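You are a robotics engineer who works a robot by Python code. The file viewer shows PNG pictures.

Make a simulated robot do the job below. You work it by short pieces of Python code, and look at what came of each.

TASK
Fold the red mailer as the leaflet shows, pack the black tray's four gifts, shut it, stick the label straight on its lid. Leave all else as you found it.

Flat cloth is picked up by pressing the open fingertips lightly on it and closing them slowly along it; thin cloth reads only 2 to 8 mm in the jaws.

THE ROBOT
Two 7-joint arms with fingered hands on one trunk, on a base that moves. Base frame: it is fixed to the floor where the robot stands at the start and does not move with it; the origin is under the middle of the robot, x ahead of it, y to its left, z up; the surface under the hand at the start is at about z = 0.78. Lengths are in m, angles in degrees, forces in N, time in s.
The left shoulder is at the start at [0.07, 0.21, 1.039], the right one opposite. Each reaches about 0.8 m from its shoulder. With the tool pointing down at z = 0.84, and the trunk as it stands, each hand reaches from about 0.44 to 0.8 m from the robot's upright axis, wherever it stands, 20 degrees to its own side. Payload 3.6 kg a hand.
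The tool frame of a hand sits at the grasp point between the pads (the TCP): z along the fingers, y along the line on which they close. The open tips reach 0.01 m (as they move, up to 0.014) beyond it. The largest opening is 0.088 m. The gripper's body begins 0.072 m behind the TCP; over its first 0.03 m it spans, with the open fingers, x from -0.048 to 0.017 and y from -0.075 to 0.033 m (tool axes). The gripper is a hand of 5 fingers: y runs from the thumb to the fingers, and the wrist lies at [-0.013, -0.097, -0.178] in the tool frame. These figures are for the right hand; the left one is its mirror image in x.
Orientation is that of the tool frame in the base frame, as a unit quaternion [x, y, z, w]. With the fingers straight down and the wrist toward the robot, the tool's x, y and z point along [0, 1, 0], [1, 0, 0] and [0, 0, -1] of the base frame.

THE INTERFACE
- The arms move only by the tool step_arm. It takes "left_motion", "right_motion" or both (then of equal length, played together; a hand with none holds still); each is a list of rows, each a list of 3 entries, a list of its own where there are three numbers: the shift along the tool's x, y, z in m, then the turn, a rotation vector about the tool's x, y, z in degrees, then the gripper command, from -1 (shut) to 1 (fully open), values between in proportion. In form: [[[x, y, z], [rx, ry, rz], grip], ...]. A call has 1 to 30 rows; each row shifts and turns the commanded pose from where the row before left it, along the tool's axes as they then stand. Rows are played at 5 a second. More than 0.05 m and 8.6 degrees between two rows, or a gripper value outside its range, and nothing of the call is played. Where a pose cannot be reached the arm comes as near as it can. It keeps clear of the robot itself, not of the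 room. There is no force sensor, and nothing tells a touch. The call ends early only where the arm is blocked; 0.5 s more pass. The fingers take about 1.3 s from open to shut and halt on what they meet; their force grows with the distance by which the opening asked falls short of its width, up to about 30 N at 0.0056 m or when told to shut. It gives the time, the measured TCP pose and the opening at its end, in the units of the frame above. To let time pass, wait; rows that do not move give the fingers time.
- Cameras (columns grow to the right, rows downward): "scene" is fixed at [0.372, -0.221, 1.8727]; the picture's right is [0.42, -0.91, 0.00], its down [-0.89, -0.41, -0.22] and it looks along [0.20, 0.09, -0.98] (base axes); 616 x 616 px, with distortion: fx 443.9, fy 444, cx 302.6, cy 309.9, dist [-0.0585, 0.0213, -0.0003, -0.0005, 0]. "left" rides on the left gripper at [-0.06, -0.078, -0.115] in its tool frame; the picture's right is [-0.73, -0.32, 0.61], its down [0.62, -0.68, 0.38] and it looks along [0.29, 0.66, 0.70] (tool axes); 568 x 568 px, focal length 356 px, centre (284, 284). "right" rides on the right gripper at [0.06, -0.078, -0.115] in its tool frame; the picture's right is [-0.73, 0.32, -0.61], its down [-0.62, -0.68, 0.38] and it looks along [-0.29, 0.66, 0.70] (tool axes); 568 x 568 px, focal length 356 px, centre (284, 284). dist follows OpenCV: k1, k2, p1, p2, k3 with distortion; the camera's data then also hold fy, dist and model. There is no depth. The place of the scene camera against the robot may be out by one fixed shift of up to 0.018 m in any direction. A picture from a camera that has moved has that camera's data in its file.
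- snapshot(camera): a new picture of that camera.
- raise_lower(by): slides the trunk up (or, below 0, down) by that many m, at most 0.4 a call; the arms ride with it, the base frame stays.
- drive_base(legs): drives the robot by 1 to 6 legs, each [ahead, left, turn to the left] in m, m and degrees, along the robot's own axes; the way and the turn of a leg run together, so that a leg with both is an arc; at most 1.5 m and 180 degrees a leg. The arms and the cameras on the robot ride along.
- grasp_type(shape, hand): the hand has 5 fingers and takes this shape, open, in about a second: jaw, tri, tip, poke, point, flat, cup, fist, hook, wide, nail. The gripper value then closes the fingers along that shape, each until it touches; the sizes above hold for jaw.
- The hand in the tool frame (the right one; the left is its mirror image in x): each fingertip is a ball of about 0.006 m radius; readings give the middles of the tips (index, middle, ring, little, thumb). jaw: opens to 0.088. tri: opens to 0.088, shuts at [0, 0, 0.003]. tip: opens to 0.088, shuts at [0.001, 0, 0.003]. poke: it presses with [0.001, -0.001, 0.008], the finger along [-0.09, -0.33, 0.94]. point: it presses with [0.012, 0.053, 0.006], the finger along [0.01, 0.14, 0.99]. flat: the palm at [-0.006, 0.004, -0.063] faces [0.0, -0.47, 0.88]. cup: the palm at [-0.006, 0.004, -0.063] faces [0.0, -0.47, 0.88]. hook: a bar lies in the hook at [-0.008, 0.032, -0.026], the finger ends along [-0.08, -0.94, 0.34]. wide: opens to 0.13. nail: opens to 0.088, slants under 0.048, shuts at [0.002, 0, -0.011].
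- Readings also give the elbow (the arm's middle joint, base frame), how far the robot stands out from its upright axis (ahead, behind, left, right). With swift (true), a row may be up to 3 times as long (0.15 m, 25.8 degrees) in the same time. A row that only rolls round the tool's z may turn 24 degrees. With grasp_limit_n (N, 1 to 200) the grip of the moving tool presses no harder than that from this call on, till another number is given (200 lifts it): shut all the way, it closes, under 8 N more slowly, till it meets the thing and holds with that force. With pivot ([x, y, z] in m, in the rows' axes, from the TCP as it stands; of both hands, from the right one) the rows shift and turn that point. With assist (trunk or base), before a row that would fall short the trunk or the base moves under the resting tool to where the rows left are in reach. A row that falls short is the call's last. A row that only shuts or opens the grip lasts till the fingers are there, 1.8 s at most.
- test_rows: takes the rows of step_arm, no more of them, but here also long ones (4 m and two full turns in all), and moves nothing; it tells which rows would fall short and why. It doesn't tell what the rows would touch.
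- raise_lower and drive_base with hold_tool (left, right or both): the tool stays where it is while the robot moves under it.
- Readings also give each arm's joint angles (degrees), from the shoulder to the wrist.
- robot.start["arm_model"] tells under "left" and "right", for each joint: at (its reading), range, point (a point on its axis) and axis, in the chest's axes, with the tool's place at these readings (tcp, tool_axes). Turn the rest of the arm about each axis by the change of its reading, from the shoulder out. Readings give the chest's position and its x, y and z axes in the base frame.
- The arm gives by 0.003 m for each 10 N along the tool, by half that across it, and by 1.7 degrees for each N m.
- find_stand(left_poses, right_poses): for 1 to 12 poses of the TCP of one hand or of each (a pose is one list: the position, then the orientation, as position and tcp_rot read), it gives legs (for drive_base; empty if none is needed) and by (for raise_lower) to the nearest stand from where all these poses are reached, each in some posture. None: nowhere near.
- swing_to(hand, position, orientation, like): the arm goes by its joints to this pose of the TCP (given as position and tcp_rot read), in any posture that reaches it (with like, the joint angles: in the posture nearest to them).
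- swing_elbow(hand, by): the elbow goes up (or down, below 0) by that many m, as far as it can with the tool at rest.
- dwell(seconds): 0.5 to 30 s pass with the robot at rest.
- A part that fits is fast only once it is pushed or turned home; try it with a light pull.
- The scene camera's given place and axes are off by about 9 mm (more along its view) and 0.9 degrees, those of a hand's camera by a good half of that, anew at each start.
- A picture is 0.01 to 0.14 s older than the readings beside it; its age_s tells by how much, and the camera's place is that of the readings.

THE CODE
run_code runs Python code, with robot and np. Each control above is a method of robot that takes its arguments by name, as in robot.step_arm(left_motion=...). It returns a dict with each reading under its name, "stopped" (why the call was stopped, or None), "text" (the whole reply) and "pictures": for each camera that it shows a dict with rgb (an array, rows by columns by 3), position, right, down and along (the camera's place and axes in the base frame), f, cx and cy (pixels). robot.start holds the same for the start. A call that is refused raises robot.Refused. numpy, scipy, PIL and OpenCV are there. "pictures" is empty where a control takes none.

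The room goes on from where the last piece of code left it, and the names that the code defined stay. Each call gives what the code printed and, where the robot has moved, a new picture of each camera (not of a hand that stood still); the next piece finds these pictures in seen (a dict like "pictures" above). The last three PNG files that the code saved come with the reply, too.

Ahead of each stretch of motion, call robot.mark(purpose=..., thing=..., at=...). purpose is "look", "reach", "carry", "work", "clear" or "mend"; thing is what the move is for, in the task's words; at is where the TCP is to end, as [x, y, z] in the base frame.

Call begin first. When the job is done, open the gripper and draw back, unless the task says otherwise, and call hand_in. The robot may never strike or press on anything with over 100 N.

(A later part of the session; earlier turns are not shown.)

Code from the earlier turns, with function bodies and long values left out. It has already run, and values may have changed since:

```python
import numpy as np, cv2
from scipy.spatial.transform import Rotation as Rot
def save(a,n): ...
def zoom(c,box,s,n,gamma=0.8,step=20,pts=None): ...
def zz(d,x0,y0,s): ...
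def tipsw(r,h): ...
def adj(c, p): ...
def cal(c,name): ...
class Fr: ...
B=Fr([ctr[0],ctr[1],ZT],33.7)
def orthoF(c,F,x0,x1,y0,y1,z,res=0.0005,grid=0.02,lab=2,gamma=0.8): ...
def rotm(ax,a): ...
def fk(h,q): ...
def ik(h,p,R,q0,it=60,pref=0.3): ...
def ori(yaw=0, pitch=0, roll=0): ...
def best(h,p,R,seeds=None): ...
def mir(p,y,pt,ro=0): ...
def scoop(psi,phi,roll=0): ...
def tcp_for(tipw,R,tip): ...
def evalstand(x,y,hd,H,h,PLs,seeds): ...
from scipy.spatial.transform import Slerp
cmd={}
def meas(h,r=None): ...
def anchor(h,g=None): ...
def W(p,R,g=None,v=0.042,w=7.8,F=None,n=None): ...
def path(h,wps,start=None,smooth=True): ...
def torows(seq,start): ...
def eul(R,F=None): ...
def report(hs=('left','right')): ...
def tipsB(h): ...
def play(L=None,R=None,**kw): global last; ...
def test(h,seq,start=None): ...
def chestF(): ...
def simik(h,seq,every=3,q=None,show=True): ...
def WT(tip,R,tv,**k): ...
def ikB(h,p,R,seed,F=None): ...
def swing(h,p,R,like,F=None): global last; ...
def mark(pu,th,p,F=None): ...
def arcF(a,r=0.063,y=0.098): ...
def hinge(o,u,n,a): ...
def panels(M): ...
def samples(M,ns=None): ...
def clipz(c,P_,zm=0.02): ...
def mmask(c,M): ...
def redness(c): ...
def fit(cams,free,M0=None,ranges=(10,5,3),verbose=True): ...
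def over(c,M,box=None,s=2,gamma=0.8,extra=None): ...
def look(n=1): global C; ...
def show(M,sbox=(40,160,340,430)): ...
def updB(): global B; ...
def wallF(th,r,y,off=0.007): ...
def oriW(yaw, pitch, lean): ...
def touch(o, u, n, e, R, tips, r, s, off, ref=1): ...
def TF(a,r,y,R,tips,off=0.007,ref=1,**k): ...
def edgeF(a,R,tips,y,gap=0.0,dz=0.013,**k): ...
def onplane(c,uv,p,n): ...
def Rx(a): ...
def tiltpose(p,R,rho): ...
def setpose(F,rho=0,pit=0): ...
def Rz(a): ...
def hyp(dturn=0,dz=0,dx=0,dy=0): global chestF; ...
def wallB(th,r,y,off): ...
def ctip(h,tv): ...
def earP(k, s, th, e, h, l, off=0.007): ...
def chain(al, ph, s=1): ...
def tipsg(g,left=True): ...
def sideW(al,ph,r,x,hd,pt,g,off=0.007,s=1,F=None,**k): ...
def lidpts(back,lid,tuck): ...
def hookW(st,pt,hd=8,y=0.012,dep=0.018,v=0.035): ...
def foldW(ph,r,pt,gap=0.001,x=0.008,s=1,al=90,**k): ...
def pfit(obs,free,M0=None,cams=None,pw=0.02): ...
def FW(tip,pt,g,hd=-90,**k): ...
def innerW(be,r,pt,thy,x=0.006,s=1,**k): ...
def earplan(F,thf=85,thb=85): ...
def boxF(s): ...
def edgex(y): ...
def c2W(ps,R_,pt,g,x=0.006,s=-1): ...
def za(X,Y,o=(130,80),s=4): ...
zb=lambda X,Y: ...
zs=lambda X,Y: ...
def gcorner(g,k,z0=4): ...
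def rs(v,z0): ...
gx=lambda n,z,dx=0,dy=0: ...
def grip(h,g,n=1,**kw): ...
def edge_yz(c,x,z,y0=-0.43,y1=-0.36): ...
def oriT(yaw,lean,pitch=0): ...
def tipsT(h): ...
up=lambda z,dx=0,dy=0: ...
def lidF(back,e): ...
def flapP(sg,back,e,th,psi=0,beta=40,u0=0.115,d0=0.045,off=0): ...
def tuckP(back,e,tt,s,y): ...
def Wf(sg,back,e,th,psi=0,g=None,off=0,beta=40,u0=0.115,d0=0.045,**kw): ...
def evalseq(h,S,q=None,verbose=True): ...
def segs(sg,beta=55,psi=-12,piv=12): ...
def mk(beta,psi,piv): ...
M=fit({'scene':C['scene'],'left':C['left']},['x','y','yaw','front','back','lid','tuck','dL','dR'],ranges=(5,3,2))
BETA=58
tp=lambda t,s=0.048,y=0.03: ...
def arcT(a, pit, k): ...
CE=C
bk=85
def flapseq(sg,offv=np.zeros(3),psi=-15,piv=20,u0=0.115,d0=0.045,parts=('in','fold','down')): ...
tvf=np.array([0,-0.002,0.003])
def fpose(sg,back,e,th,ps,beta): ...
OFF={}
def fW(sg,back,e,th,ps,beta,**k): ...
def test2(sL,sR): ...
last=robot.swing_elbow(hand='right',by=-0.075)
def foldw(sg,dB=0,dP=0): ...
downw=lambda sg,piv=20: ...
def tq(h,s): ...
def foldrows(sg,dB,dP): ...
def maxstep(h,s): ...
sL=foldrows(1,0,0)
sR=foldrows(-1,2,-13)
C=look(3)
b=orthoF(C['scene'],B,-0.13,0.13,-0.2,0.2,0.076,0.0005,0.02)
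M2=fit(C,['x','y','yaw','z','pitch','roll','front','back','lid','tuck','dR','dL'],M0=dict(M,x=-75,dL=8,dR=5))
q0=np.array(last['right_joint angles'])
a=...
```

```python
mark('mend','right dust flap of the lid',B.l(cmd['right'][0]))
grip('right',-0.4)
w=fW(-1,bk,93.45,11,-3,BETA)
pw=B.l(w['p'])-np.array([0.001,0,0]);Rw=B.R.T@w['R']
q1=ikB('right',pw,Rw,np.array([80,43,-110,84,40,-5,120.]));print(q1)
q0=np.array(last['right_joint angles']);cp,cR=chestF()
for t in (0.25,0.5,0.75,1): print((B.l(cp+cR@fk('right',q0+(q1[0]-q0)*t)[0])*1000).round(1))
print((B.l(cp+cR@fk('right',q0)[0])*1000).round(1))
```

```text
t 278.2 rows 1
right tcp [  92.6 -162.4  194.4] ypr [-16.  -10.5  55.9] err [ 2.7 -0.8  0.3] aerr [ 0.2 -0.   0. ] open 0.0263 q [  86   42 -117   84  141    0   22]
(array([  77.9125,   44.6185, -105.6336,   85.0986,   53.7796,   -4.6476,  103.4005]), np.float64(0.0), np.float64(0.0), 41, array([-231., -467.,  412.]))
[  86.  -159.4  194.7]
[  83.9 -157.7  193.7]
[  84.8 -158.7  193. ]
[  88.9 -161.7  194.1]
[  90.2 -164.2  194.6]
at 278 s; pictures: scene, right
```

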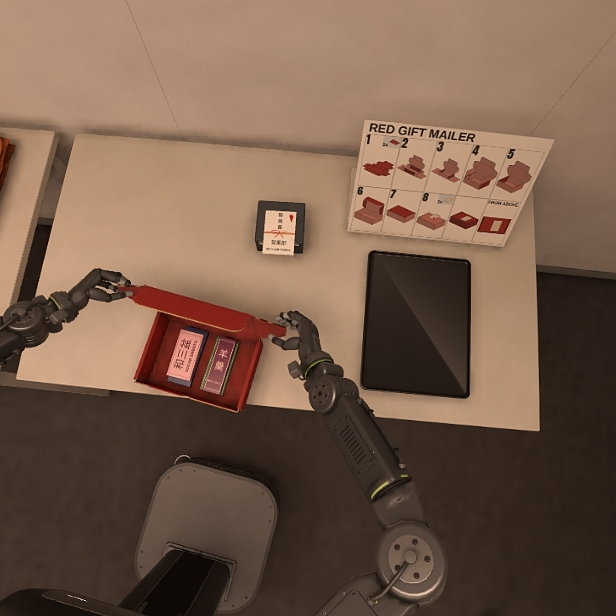

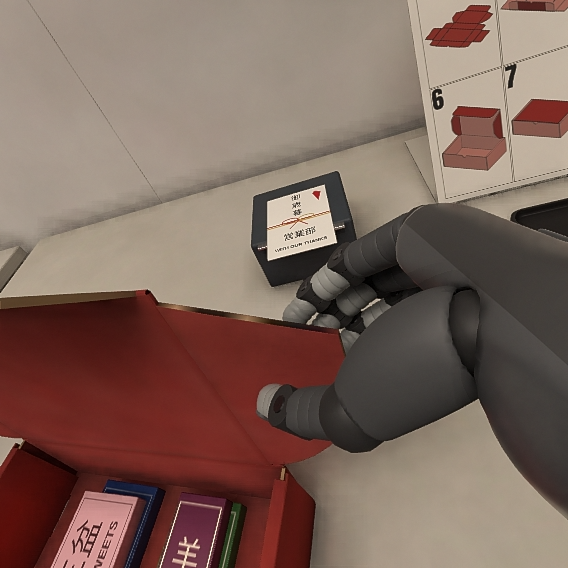

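```python
Rw=flapP(-1,bk,94,3,2,BETA)[1];pw=B.l(cmd['right'][0])+[0.001,0,-0.002]
q1=ikB('right',pw,Rw,np.array([74,44,-100,83,70,-8,80.]));print(q1)
for t in (0.25,0.5,0.75,1): print((B.l(cp+cR@fk('right',q0+(q1[0]-q0)*t)[0])*1000).round(1))
for sd in ([70,44,-94,83,80,-8,70.],[66,44,-89,82,80,-10,65.]):
    qq=ikB('right',pw,Rw,np.array(sd));print(qq[0].round(),[(B.l(cp+cR@fk('right',q0+(qq[0]-q0)*t)[0])*1000).round() for t in (0.25,0.5,0.75)])
```

```text
(array([  84.4843,   41.6989, -117.293 ,   81.7487,   59.5204,    4.645 ,  100.9075]), np.float64(0.0), np.float64(0.0), 30, array([-219., -456.,  432.]))
[  93.6 -165.9  193.9]
[  95.1 -165.7  194. ]
[  94.3 -164.1  193.8]
[  91.  -161.7  192.1]
[ 64.  45. -85.  82.  95. -13.  48.] [array([  85., -150.,  197.]), array([  84., -146.,  197.]), array([  86., -149.,  196.])]
[ 62.  44. -82.  82.  93. -14.  49.] [array([  85., -149.,  197.]), array([  83., -143.,  198.]), array([  85., -148.,  196.])]
at 278 s; pictures: none, as the robot has not moved
```

```python
q1=ikB('right',pw,Rw,np.array([82,42,-113,82,35,4,125.]));print(q1)
print([(B.l(cp+cR@fk('right',q0+(q1[0]-q0)*t)[0])*1000).round() for t in (0.25,0.5,0.75)])
swing('right',pw,Rw,q1[0])
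C=look(3)
M2=fit(C,['x','y','yaw','lid','tuck','dR','dL'],M0=dict(M,x=-76,y=-37,dL=8,dR=2))
save(over(C['left'],M2,None,1.6,0.7),'/tmp/a.png');save(over(C['right'],M2,None,1.6,0.7),'/tmp/b.png')
```

```text
(array([  82.7169,   42.334 , -114.3516,   81.7495,   44.4672,    3.4299,  114.2969]), np.float64(0.0), np.float64(0.0), 33, array([-221., -458.,  426.]))
[array([  93., -165.,  194.]), array([  94., -165.,  195.]), array([  94., -163.,  194.])]
None 280.7
right tcp [  91.9 -162.9  191.8] ypr [-9.6 -5.5 57.6] err [ 1.  -1.3 -0.3] aerr [ 0.1  0.  -0.3] open 0.0266 q [  79   44 -108   82  156   -2   -1]
{'x': -75.6, 'y': -36.5, 'yaw': -23.8, 'lid': -1.7, 'tuck': 48.5, 'dR': -2.2, 'dL': 8.1} n [397, 67, 67] mad 0.63
at 281 s; pictures: scene, a.png, b.png
```

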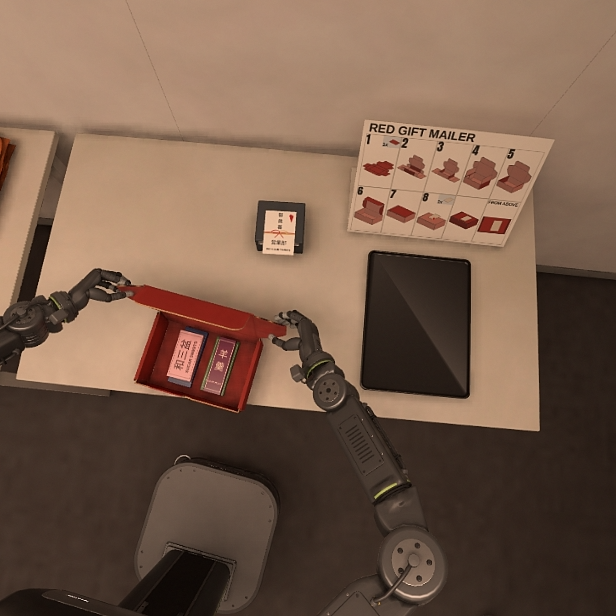

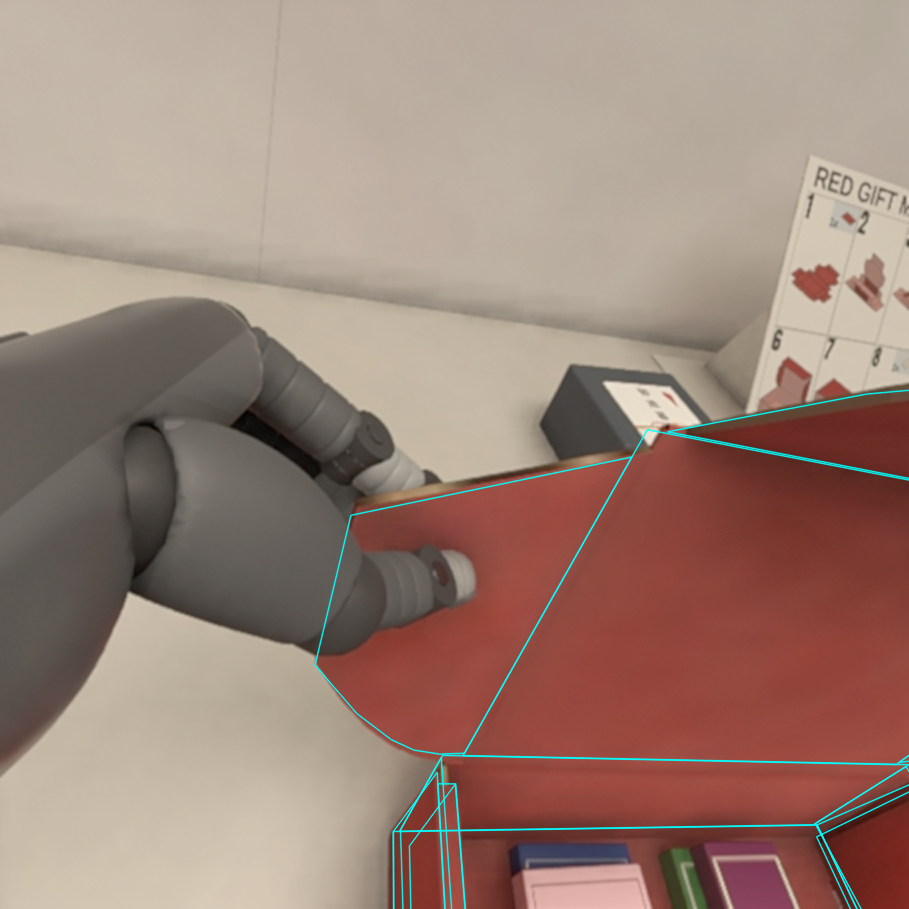

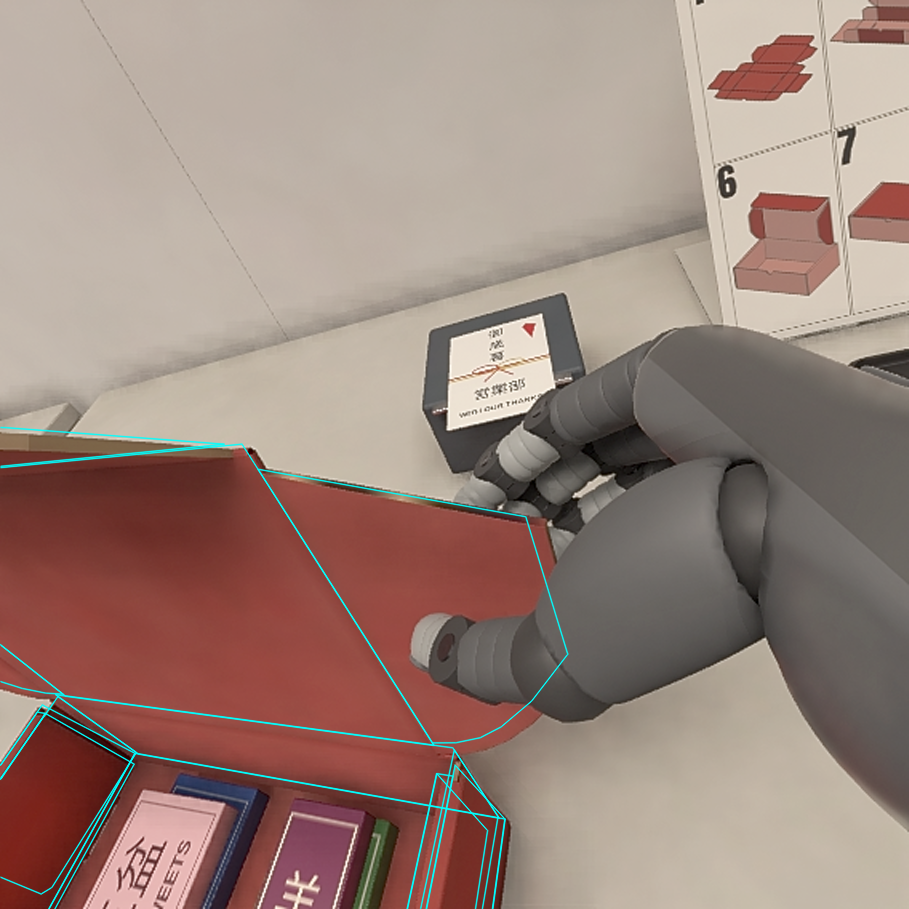

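```python
last=robot.swing_elbow(hand='right',by=-0.09);print(last['stopped']);report();print(B.l(np.array(last['right_elbow']))*1000)
```

```text
None
left tcp [ 87.4 159.4 190.7] ypr [ 16.3  -1.2 -57. ] err [-1.3 -1.6 -2.5] aerr [ 0.2  0.2 -0.2] open 0.0 q [  75   55 -104   83    0    3  152]
right tcp [  91.5 -161.8  191.7] ypr [-9.4 -5.8 57.6] err [ 0.6 -0.2 -0.4] aerr [0.1 0.1 0.2] open 0.0266 q [ 50  42 -63  82  84 -24  47]
[-265.988  -456.4669  323.9   ]
at 283 s; pictures: scene
```

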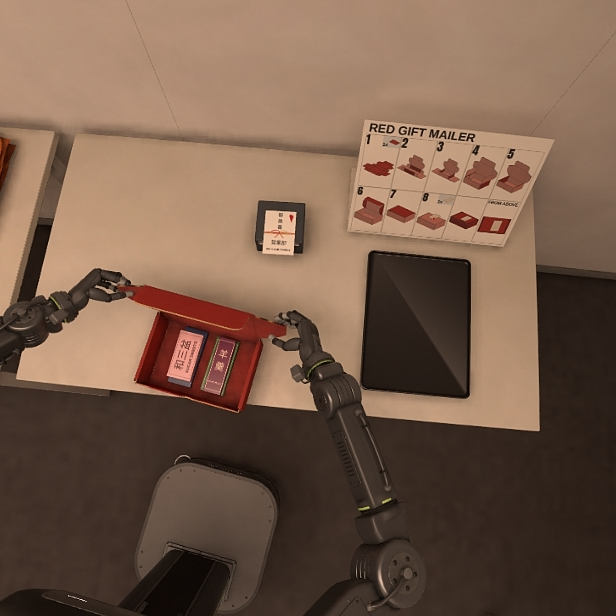

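```python
mark('reach','right dust flap of the lid',B.l(cmd['right'][0]))
grip('right',-1,grasp_limit_n=8)
C=look(3)
Ms=fit({'scene':C['scene']},['x','y','yaw','lid','tuck'],M0=dict(M2),ranges=(5,3,2))
MM={}
for h,k in (('left','dL'),('right','dR')):
    MM[h]=fit({h:C[h]},['x','y','z','lid',k],M0=dict(Ms),ranges=(5,3,2))
    P_=panels(MM[h])[k];o=P_[0];eu=P_[-1]-P_[0];eu/=np.linalg.norm(eu);ed=P_[5]-o;ed-=eu*(ed@eu);ed/=np.linalg.norm(ed)
    p,R=meas(h);tp_=p+np.array(last[h+'_fingertips'])@R.T
    print(h,(np.stack([(tp_-o)@eu+0.002,(tp_-o)@ed,(tp_-o)@np.cross(eu,ed)],1)*1000).round(1))
save(over(C['left'],MM['left'],None,1.6,0.7),'/tmp/a.png');save(over(C['right'],MM['right'],None,1.6,0.7),'/tmp/b.png')
```

```text
t 284.3 rows 1
right tcp [  92.  -161.6  192. ] ypr [-9.4 -5.8 57.6] err [ 1.   0.1 -0.1] aerr [0.1 0.1 0.2] open 0.0001 q [ 50  42 -63  82  84 -24  47]
{'x': -76.2, 'y': -36.1, 'yaw': -24.6, 'lid': -1.1, 'tuck': 49.7} n [362] mad 0.55
{'x': -74.4, 'y': -36.1, 'z': -6.9, 'lid': -3.8, 'dL': 8.5} n [66] mad 0.2
left [[124.8  40.1   4.7]
 [111.   45.4   2.3]
 [102.7  56.3   2.8]
 [ 94.6  71.4   6.7]
 [118.9  39.9  15. ]]
{'x': -80.8, 'y': -41.1, 'z': 4.3, 'lid': -0.7, 'dR': 0.7} n [76] mad 0.42
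right [[114.7  35.8   8. ]
 [103.3  44.4   8.6]
 [ 93.4  54.7  13.1]
 [ 87.8  68.3   4.5]
 [111.   39.3  -2. ]]
at 284 s; pictures: scene, right, a.png, b.png
```

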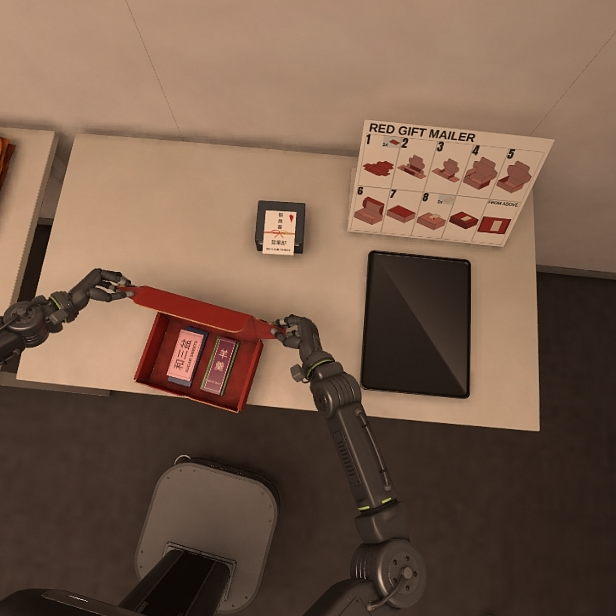

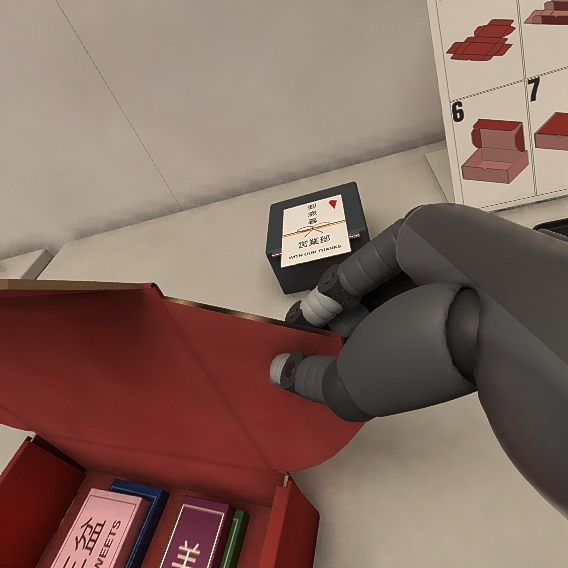

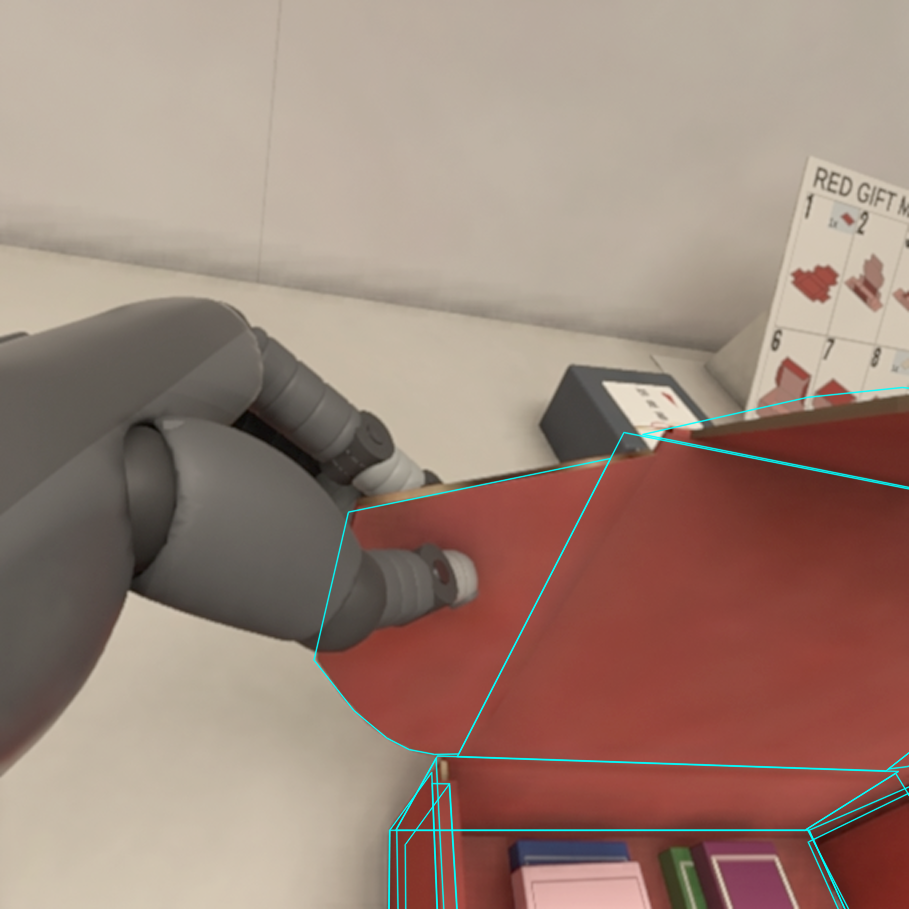

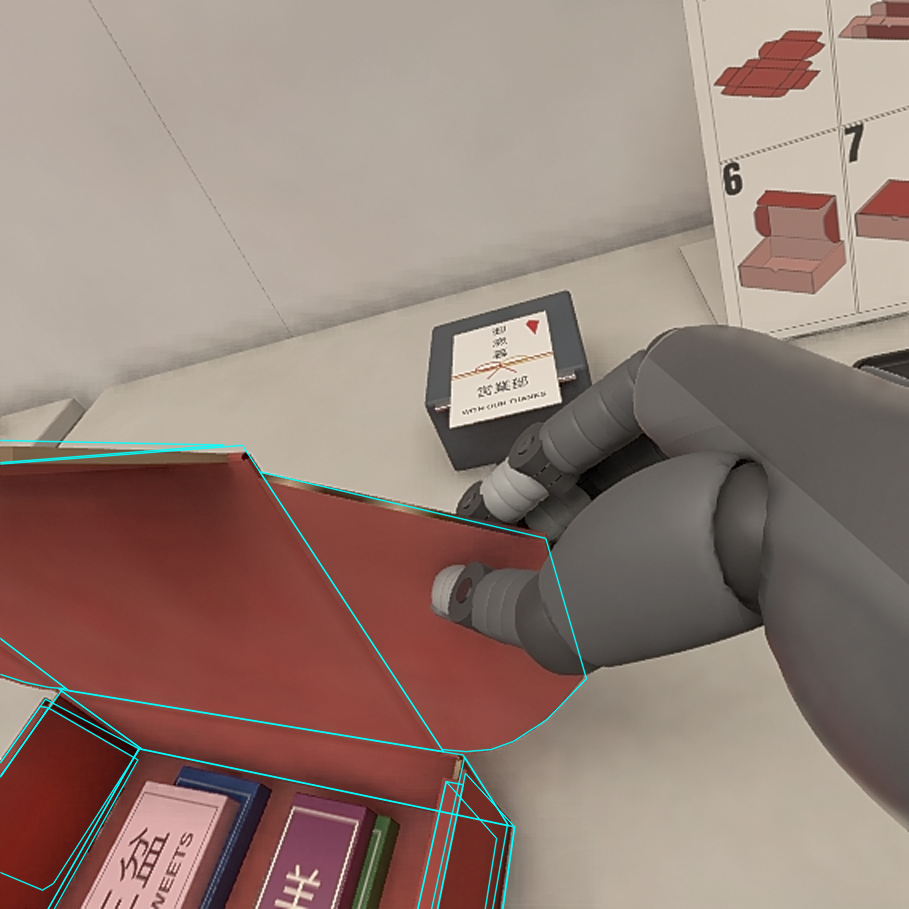

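```python
M.update(Ms);updB();bk=85;e0=180-85-M['lid'];D0={1:0.0425,-1:0.0415};TH0={1:9,-1:3};HN={1:'left',-1:'right'}
REL={}
for sg,h in HN.items():
    Rc=B.R.T@cmd[h][1];Pc=B.l(cmd[h][0])+Rc@tvf
    Pn,Rn=flapP(sg,bk,e0,TH0[sg],0,BETA,0.115,D0[sg]);OFF[sg]=Pc-Pn;REL[sg]=Rot.from_matrix(Rn.T@Rc)
    print(h,(OFF[sg]*1000).round(1),REL[sg].as_rotvec(degrees=True).round(1))
RELF=Rot.from_euler('x',15,degrees=True)
def frow(sg,back,e,th,k,beta=BETA,bias=(0,0,0)):
    Pn,Rn=flapP(sg,back,e,th,0,beta,0.115,D0[sg]);R=Rn@Slerp([0,1],Rot.concatenate([REL[sg],RELF]))(k).as_matrix()
    return (B.w(Pn+OFF[sg]+np.array(bias)-R@tvf),B.R@R,-1.0)
def foldrows(sg,n=14):
    out=[]
    for i in range(1,n+1):
        f=i/n;th=TH0[sg]+(93-TH0[sg])*f;k=np.clip((th-32)/(93-32),0,1)
        out.append(frow(sg,bk,e0-(e0-90)*f,th,k,bias=(0.003*f,0,-0.001*f)))
    return out
def downrows(sg,es=(85,80,75,70,65,60,55,51)): return [frow(sg,bk+(90-e)*0.08,e,93,1,BETA-19*(90-e)/39,bias=(0.003+0.003*(90-e)/39,0,-0.001-0.001*(90-e)/39)) for e in es]
sL=foldrows(1);sR=foldrows(-1);print(maxstep('left',sL),maxstep('right',sR))
simik('left',sL+downrows(1),5);simik('right',sR+downrows(-1),5)
print(test2(sL+downrows(1),sR+downrows(-1))[:300])
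```

```text
left [1.7 0.7 0.4] [-8.4 -0.5  1.1]
right [-0.8 -3.8 -0.2] [-3.   0.1 -1.8]
6.015565516762467 6.44309970254645
0 [ 70.  57. -97.  89.   8.  -7. 142.] e0.0 a0.0 m29 elb [-291.  390.  403.] wr [-55. 269. 280.]
5 [ 34.  51. -53. 107.   1. -50. 134.] e0.0 a0.0 m31 elb [-335.  369.  303.] wr [-111.  181.  283.]
10 [ 17.  24. -30. 111. -17. -73. 126.] e0.0 a0.0 m8 elb [-360.  259.  204.] wr [-126.  104.  286.]
15 [  3.  -2. -15. 111. -43. -63. 121.] e0.0 a0.0 m17 elb [-419.  124.  166.] wr [-150.   59.  260.]
20 [-11.  -6. -11. 108. -64. -39. 143.] e0.0 a0.0 m16 elb [-492.  104.  166.] wr [-203.   61.  182.]
21 [-12.  -8.  -9. 107. -70. -35. 148.] e0.0 a0.0 m14 elb [-499.   94.  168.] wr [-209.   61.  168.]
min margin 7.8 bad 0
0 [ 48.  43. -62.  89.  56. -23.  76.] e0.0 a0.0 m55 elb [-266. -464.  317.] wr [ -27. -298.  283.]
5 [ 24.  26. -38. 107.  -3. -58. 112.] e0.0 a0.0 m23 elb [-320. -393.  219.] wr [-104. -207.  285.]
10 [ 12.  -4. -25. 105. -38. -70. 113.] e0.0 a0.0 m11 elb [-369. -240.  177.] wr [-128. -116.  286.]
15 [  6. -14. -27. 100. -61. -69. 132.] e0.0 a0.0 m9 elb [-402. -190.  179.] wr [-151.  -63.  260.]
20 [ -5. -10. -30.  98. -79. -58. 157.] e0.0 a0.0 m13 elb [-458. -210.  169.] wr [-204.  -64.  182.]
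21 [ -6.  -9. -30.  96. -83. -56. 162.] e0.0 a0.0 m9 elb [-463. -213.  169.] wr [-210.  -64.  168.]
min margin 6.9 bad 0
every row is in reach
left fingertips at the last pose, as now bent (base frame): [[0.352, 0.137, 0.924], [0.35, 0.137, 0.909], [0.344, 0.136, 0.897], [0.331, 0.133, 0.886], [0.35, 0.126, 0.92]]
right fingertips at the last pose, as now bent (base frame): [[0.389, -0.098, 0.924], [0.386, -0.099, 0.9
at 284 s; pictures: scene
```

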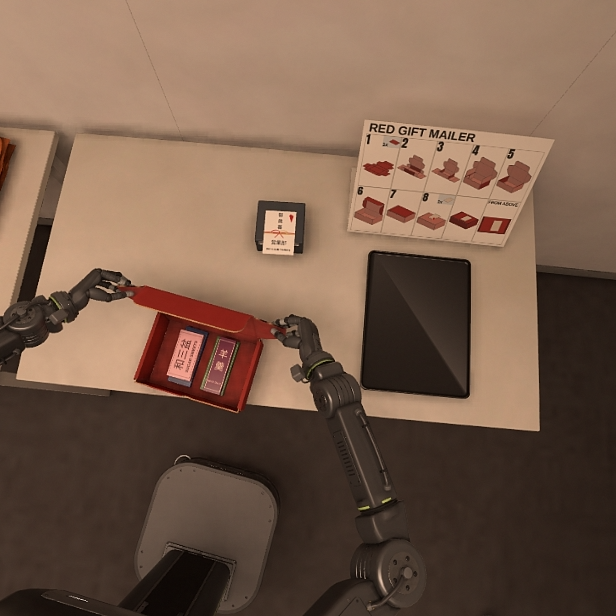

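```python
mark('work','dust flaps of the lid',B.l(sR[-1][0]))
play(L=sL[:7],R=sR[:7],grasp_limit_n=8)
C=look(2)
Ms=fit({'scene':C['scene']},['x','y','yaw','lid','tuck'],M0=dict(M,dL=51,dR=48,lid=2),ranges=(5,3,2))
save(over(C['scene'],Ms,(100,240,310,430),4),'/tmp/c.png')
```

```text
t 286.4 rows 7
left tcp [ 62.7 146.2 193.4] ypr [ 52.3  -1.1 -55.7] err [-1.5  1.1 -0.9] aerr [ 0.2  0.2 -0.1] open 0.0 q [ 57  55 -84 110  -1 -57 157]
right tcp [  65.3 -150.7  194.9] ypr [-48.5  -3.   55.8] err [ 1.  -1.4  1.3] aerr [-0.2 -0.1 -0.1] open 0.0001 q [ 24  25 -40 108  -8 -63 118]
{'x': -77.4, 'y': -27.6, 'yaw': -26.6, 'lid': -0.4, 'tuck': 45.8} n [352] mad 0.52
at 286 s; pictures: scene, right, left, c.png
```

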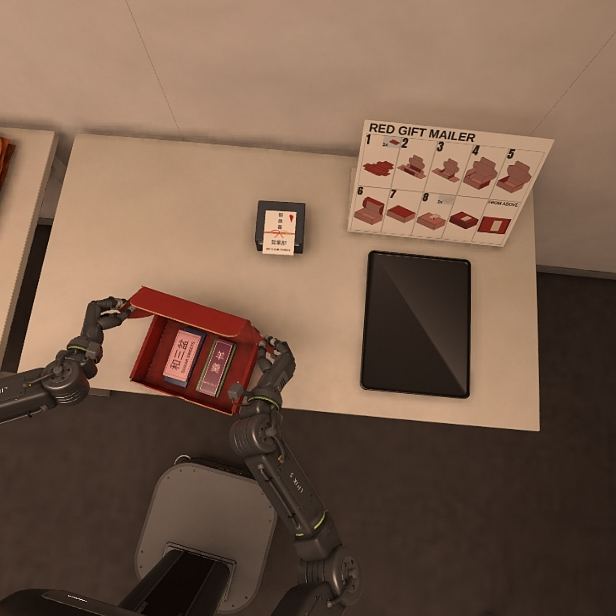

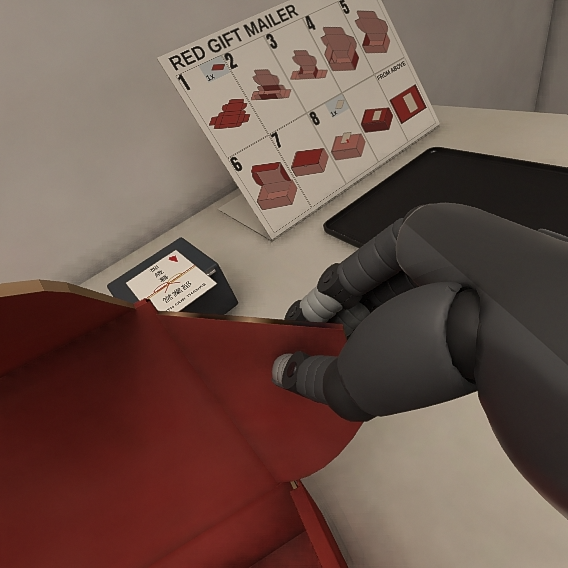

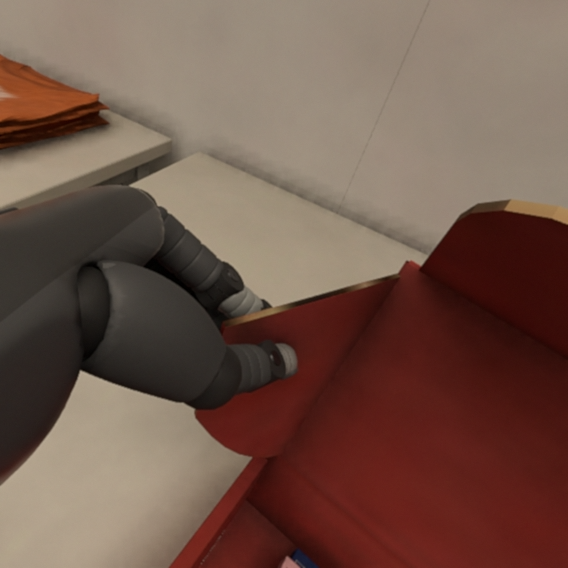

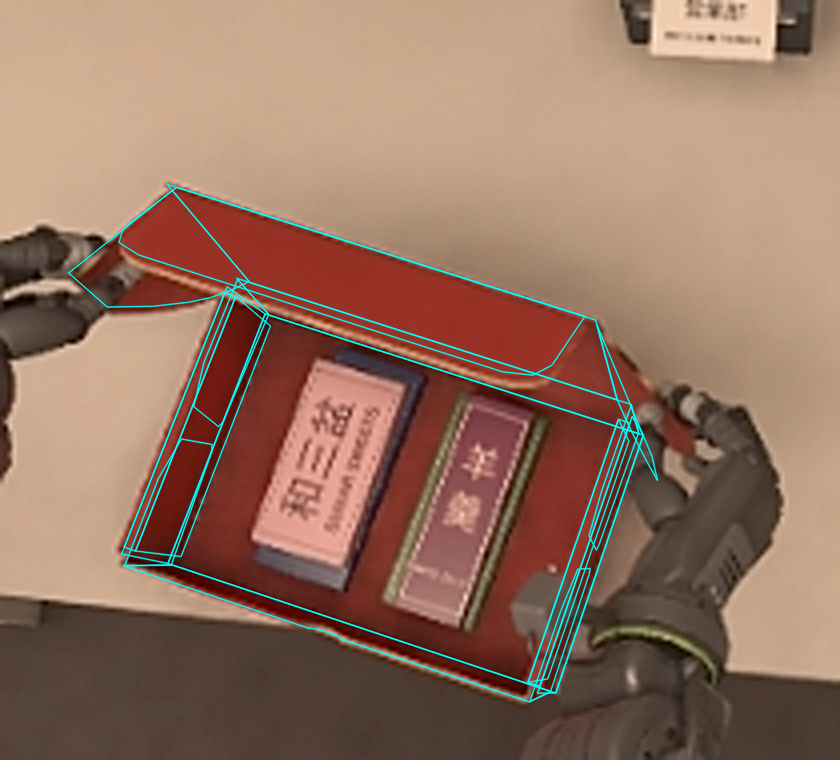

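```python
Ms=fit(C,['x','y','yaw','lid','tuck','dL','dR'],M0=dict(Ms,dL=55,dR=35,tuck=50),ranges=(8,5,3,2))
save(over(C['left'],Ms,None,1.6,0.7),'/tmp/a.png');save(over(C['right'],Ms,None,1.6,0.7),'/tmp/b.png');save(over(C['scene'],Ms,(100,240,310,430),4),'/tmp/c.png')
def pinchinfo(Mx):
  for h,k in (('left','dL'),('right','dR')):
    P_=panels(Mx)[k];o=P_[0];eu=P_[-1]-P_[0];eu/=np.linalg.norm(eu);ed=P_[5]-o;ed-=eu*(ed@eu);ed/=np.linalg.norm(ed)
    p,R=meas(h);tp_=p+np.array(last[h+'_fingertips'])@R.T
    print(h,(np.stack([(tp_-o)@eu+0.002,(tp_-o)@ed,(tp_-o)@np.cross(eu,ed)],1)*1000).round(1).tolist(), last[h+'_fingertips'])
pinchinfo(Ms)
```

```text
{'x': -78.9, 'y': -25.6, 'yaw': -27.1, 'lid': -1.2, 'tuck': 49.2, 'dL': 57.1, 'dR': 27.1} n [333, 58, 42] mad 0.53
left [[115.4, 41.3, -2.4], [104.4, 47.7, -4.9], [94.8, 58.5, -5.1], [88.2, 73.3, -4.5], [113.2, 44.3, 8.4]] [[-0.0036, 0.0013, 0.0032], [0.0093, 0.0029, 0.0029], [0.0229, 0.002, -0.0018], [0.0358, 0.0003, -0.0115], [-0.001, -0.0097, 0.0019]]
right [[119.5, 44.2, 5.1], [107.1, 49.4, 4.3], [96.7, 60.4, 5.8], [91.6, 73.1, -6.3], [115.1, 44.6, -6.5]] [[0.0043, 0.0053, 0.0028], [-0.0091, 0.0054, 0.0044], [-0.0234, 0.0094, 0.0009], [-0.0352, 0.0012, -0.0103], [-0.0009, -0.0059, 0.0015]]
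at 286 s; pictures: a.png, b.png, c.png
```

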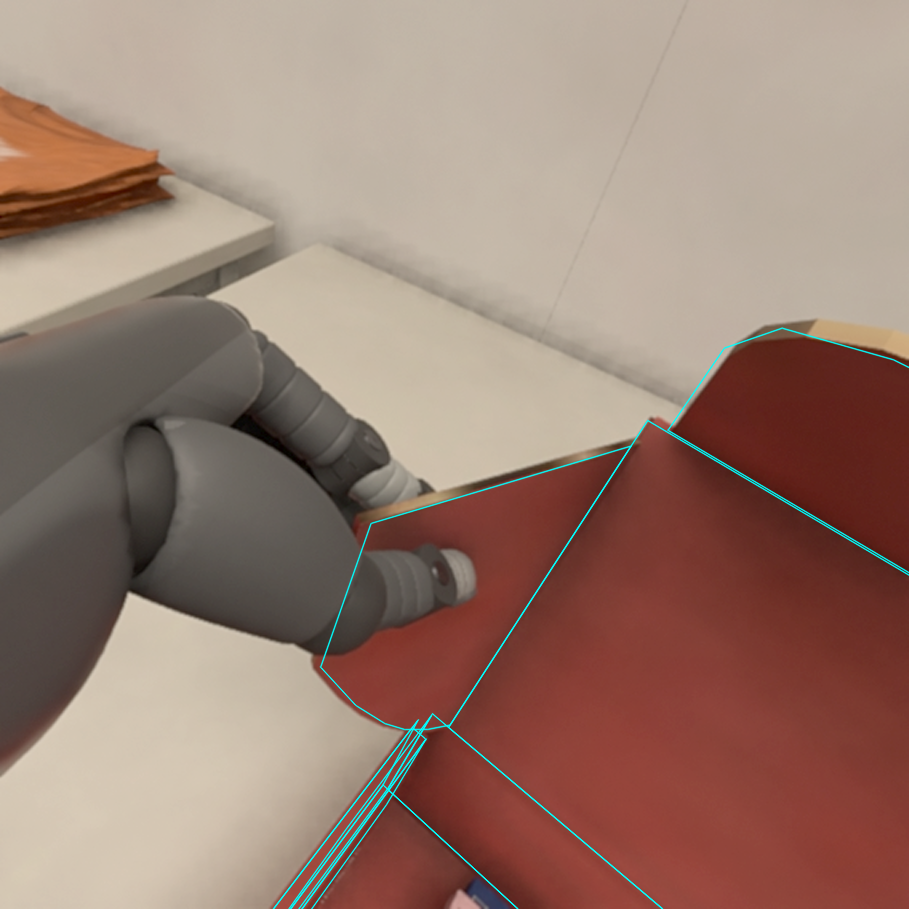

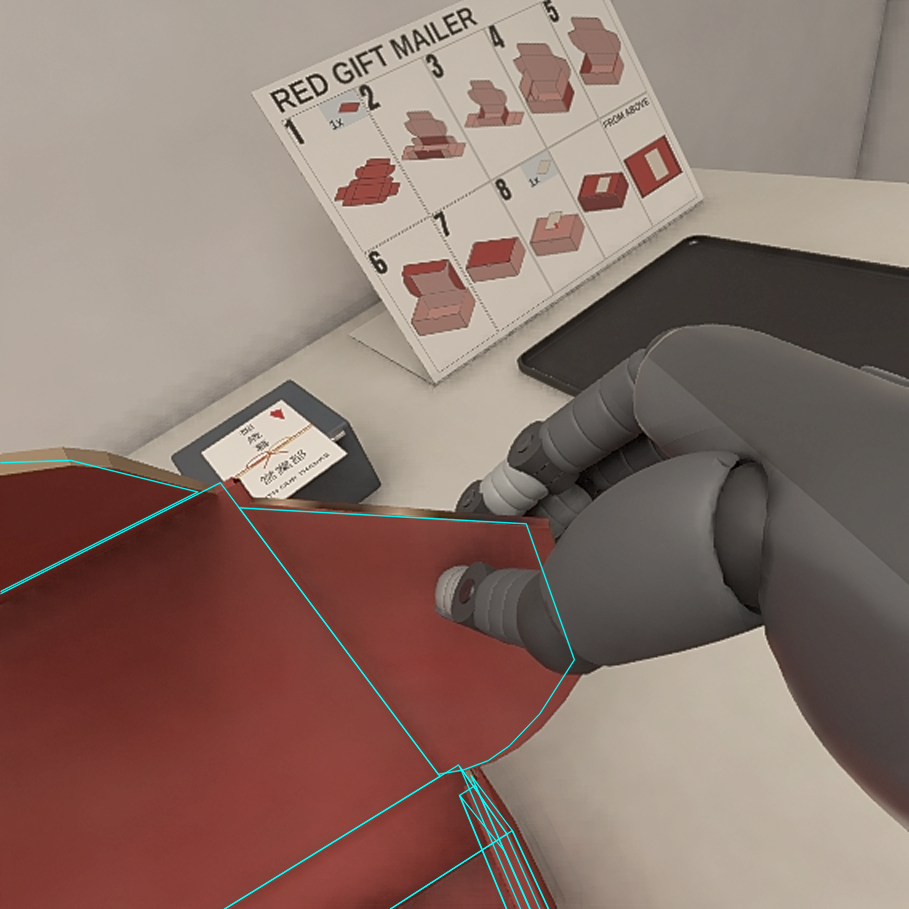

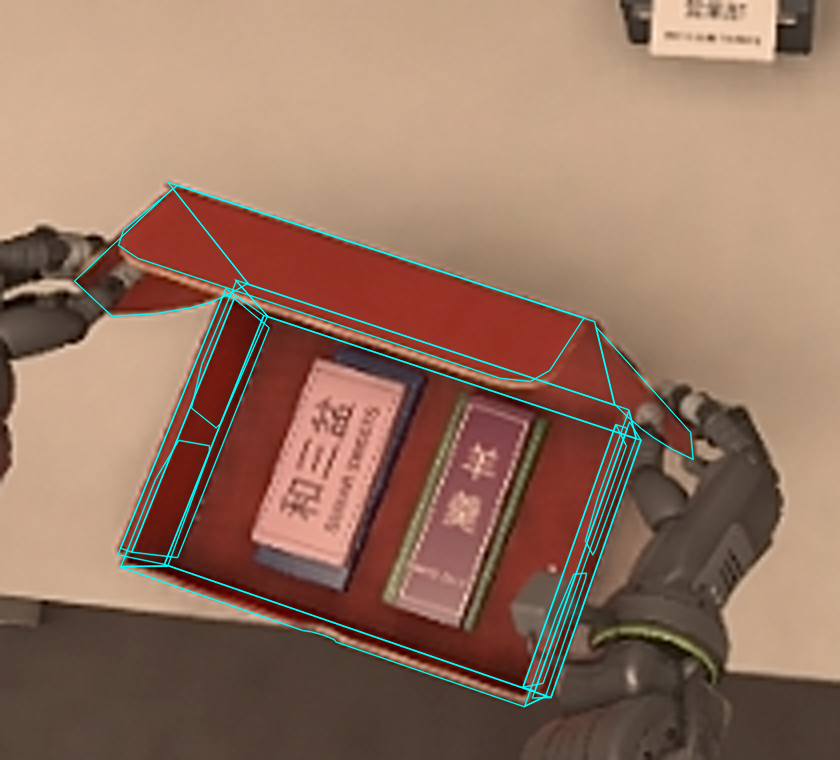

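```python
M.update(Ms);updB();e0=180-85-M['lid'];D0={1:0.0435,-1:0.043};TH0={1:57,-1:28}
def reanchor():
  for sg,h in HN.items():
    Rc=B.R.T@cmd[h][1];Pc=B.l(cmd[h][0])+Rc@tvf
    Pn,Rn=flapP(sg,bk,e0,TH0[sg],0,BETA,0.115,D0[sg]);OFF[sg]=Pc-Pn;REL[sg]=Rot.from_matrix(Rn.T@Rc)
    print(h,(OFF[sg]*1000).round(1),REL[sg].as_rotvec(degrees=True).round(1))
reanchor()
def foldrows(sg,n=8,thf=93):
    out=[]
    for i in range(1,n+1):
        f=i/n;th=TH0[sg]+(thf-TH0[sg])*(f if sg<0 else f**1.6)
        out.append(frow(sg,bk,e0-(e0-91)*f,th,f**1.5,bias=(0.001*f,0,-0.001*f)))
    return out
sL=foldrows(1);sR=foldrows(-1);print(maxstep('left',sL),maxstep('right',sR))
simik('left',sL,3);simik('right',sR,3)
r=test2(sL+downrows(1),sR+downrows(-1));print(r[:200])
```

```text
left [ 0.9 -1.7 -1.9] [ 0.9 -3.1  4. ]
right [-2.9  1.2 -0.7] [-14.6   1.8   5.7]
5.448393497105044 6.885653322134033
0 [ 50.  53. -75. 109.  -2. -57. 153.] e0.0 a0.0 m19 elb [-317.  356.  343.] wr [-119.  149.  283.]
3 [ 32.  44. -53. 111.  -6. -67. 143.] e0.0 a0.0 m13 elb [-337.  323.  280.] wr [-126.  121.  283.]
6 [ 16.  21. -30. 111. -21. -77. 128.] e0.0 a0.0 m4 elb [-364.  219.  197.] wr [-125.   74.  286.]
7 [ 12.   7. -21. 110. -31. -75. 121.] e0.0 a0.0 m5 elb [-376.  151.  177.] wr [-122.   56.  287.]
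min margin 4.2 bad 0
0 [ 21.  18. -38. 108. -18. -69. 118.] e0.0 a0.0 m11 elb [-306. -374.  201.] wr [-108. -177.  286.]
3 [ 10.  -8. -25. 105. -45. -71. 112.] e0.0 a0.0 m9 elb [-362. -246.  177.] wr [-124. -115.  287.]
6 [ 10. -17. -25. 100. -58. -75. 122.] e0.0 a0.0 m5 elb [-371. -196.  189.] wr [-126.  -69.  288.]
7 [ 10. -19. -25.  98. -61. -76. 127.] e0.0 a0.0 m3 elb [-370. -187.  193.] wr [-126.  -57.  288.]
min margin 3.9 bad 0
right hand would fall short: row 7, 8 (row 7: the arm would meet the robot's body; short by 0.006 m and 3.0 degrees; another posture of the arm reaches the last pose; with assist the robot looks for a
at 286 s; pictures: scene
```

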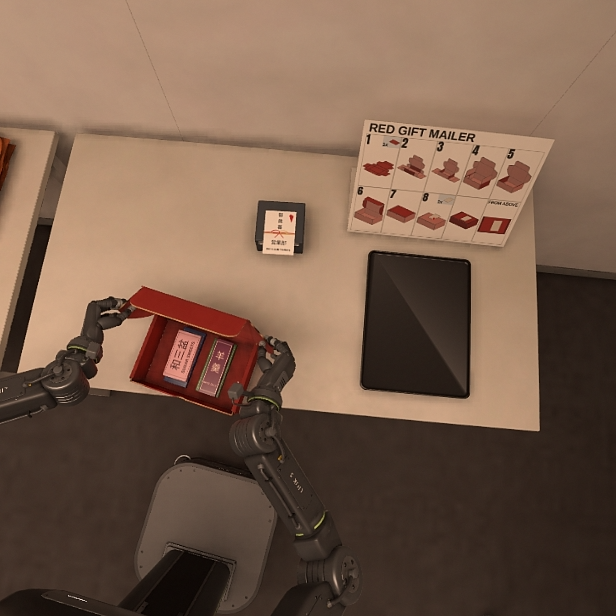

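```python
def foldrows(sg,n=8,thf=93,ee=89,be=60):
    out=[]
    for i in range(1,n+1):
        f=i/n;th=TH0[sg]+(thf-TH0[sg])*(f if sg<0 else f**1.6)
        out.append(frow(sg,bk,e0-(e0-ee)*f**2,th,f**1.2,BETA+(be-BETA)*f,bias=(0.001*f,0,-0.001*f)))
    return out
def downrows(sg,es=(84,79,74,69,64,59,55,51),be=60,bend=39): 
    return [frow(sg,bk+(90-e)*0.08,e,93,1,np.interp(e,[51,80,89],[bend,be,be]),bias=(np.interp(e,[51,72,89],[0.016,0.002,0.001]),0,-0.001-0.001*(90-e)/39)) for e in es]
for tw in (18,21,24):
    RELF=Rot.from_euler('x',tw,degrees=True)
    sL=foldrows(1);sR=foldrows(-1)
    r=test2(sL+downrows(1),sR+downrows(-1));print(tw,round(maxstep('right',sR),1),r[:140])
    simik('left',sL+downrows(1),100,show=False);simik('right',sR+downrows(-1),100,show=False)
```

```text
18 5.7 every row is in reach
left fingertips at the last pose, as now bent (base frame): [[0.358, 0.144, 0.919], [0.355, 0.144, 0.907], [0.348, 0.1
min margin 8.1 bad 0
min margin 7.4 bad 0
21 5.5 every row is in reach
left fingertips at the last pose, as now bent (base frame): [[0.358, 0.144, 0.919], [0.355, 0.144, 0.907], [0.349, 0.1
min margin 9.9 bad 0
min margin 8.7 bad 0
24 5.3 every row is in reach
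left fingertips at the last pose, as now bent (base frame): [[0.358, 0.144, 0.919], [0.355, 0.144, 0.907], [0.349, 0.1
min margin 11.8 bad 0
min margin 8.7 bad 0
at 286 s; pictures: scene
```

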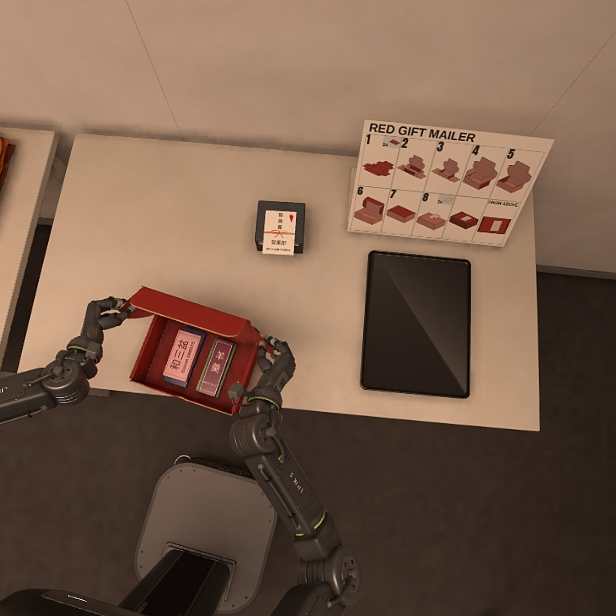

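```python
RELF=Rot.from_euler('x',19,degrees=True)
sL=foldrows(1);sR=foldrows(-1)
mark('work','dust flaps of the lid',B.l(sR[-1][0]))
play(L=sL,R=sR)
C=look(3)
Ms=fit(C,['x','y','yaw','lid','tuck','dL','dR'],M0=dict(M,dL=93,dR=93,lid=6),ranges=(8,5,3,2))
save(over(C['left'],Ms,None,1.6,0.6),'/tmp/a.png');save(over(C['right'],Ms,None,1.6,0.6),'/tmp/b.png');save(over(C['scene'],Ms,(100,240,310,430),4),'/tmp/c.png');pinchinfo(Ms)
```

```text
t 288.8 rows 8
left tcp [ 43.9 114.  188.8] ypr [ 92.7 -18.6 -60.8] err [0.9 0.7 0.2] aerr [0.3 0.2 0.1] open 0.0 q [ 25  32 -46 112 -18 -80 150]
right tcp [  40.7 -115.9  190.8] ypr [-92.8 -18.2  61.4] err [ 1.  -2.1  1. ] aerr [-0.4 -0.3 -0.5] open 0.0024 q [ 13  -6 -35 101 -51 -81 136]
{'x': -78.7, 'y': -28.3, 'yaw': -27.3, 'lid': 5.3, 'tuck': 52.3, 'dL': 92.0, 'dR': 90.8} n [295, 45, 45] mad 0.39
left [[114.1, 40.5, -5.1], [102.7, 46.7, -6.5], [92.5, 55.9, -7.8], [86.0, 72.4, -5.4], [114.3, 46.3, 6.3]] [[-0.0038, 0.0027, 0.0034], [0.0092, 0.0042, 0.0031], [0.0226, 0.0046, -0.0001], [0.0364, -0.001, -0.0101], [-0.001, -0.0097, 0.0019]]
right [[116.4, 41.3, 4.4], [104.6, 48.3, 4.4], [94.4, 59.0, 4.8], [88.0, 73.7, 4.0], [115.3, 47.7, -7.3]] [[0.0048, 0.0061, 0.0038], [-0.0089, 0.0062, 0.0034], [-0.023, 0.0055, -0.0011], [-0.0357, 0.0021, -0.0103], [0.0006, -0.0065, 0.0023]]
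at 289 s; pictures: scene, right, left, a.png, b.png, c.png
```

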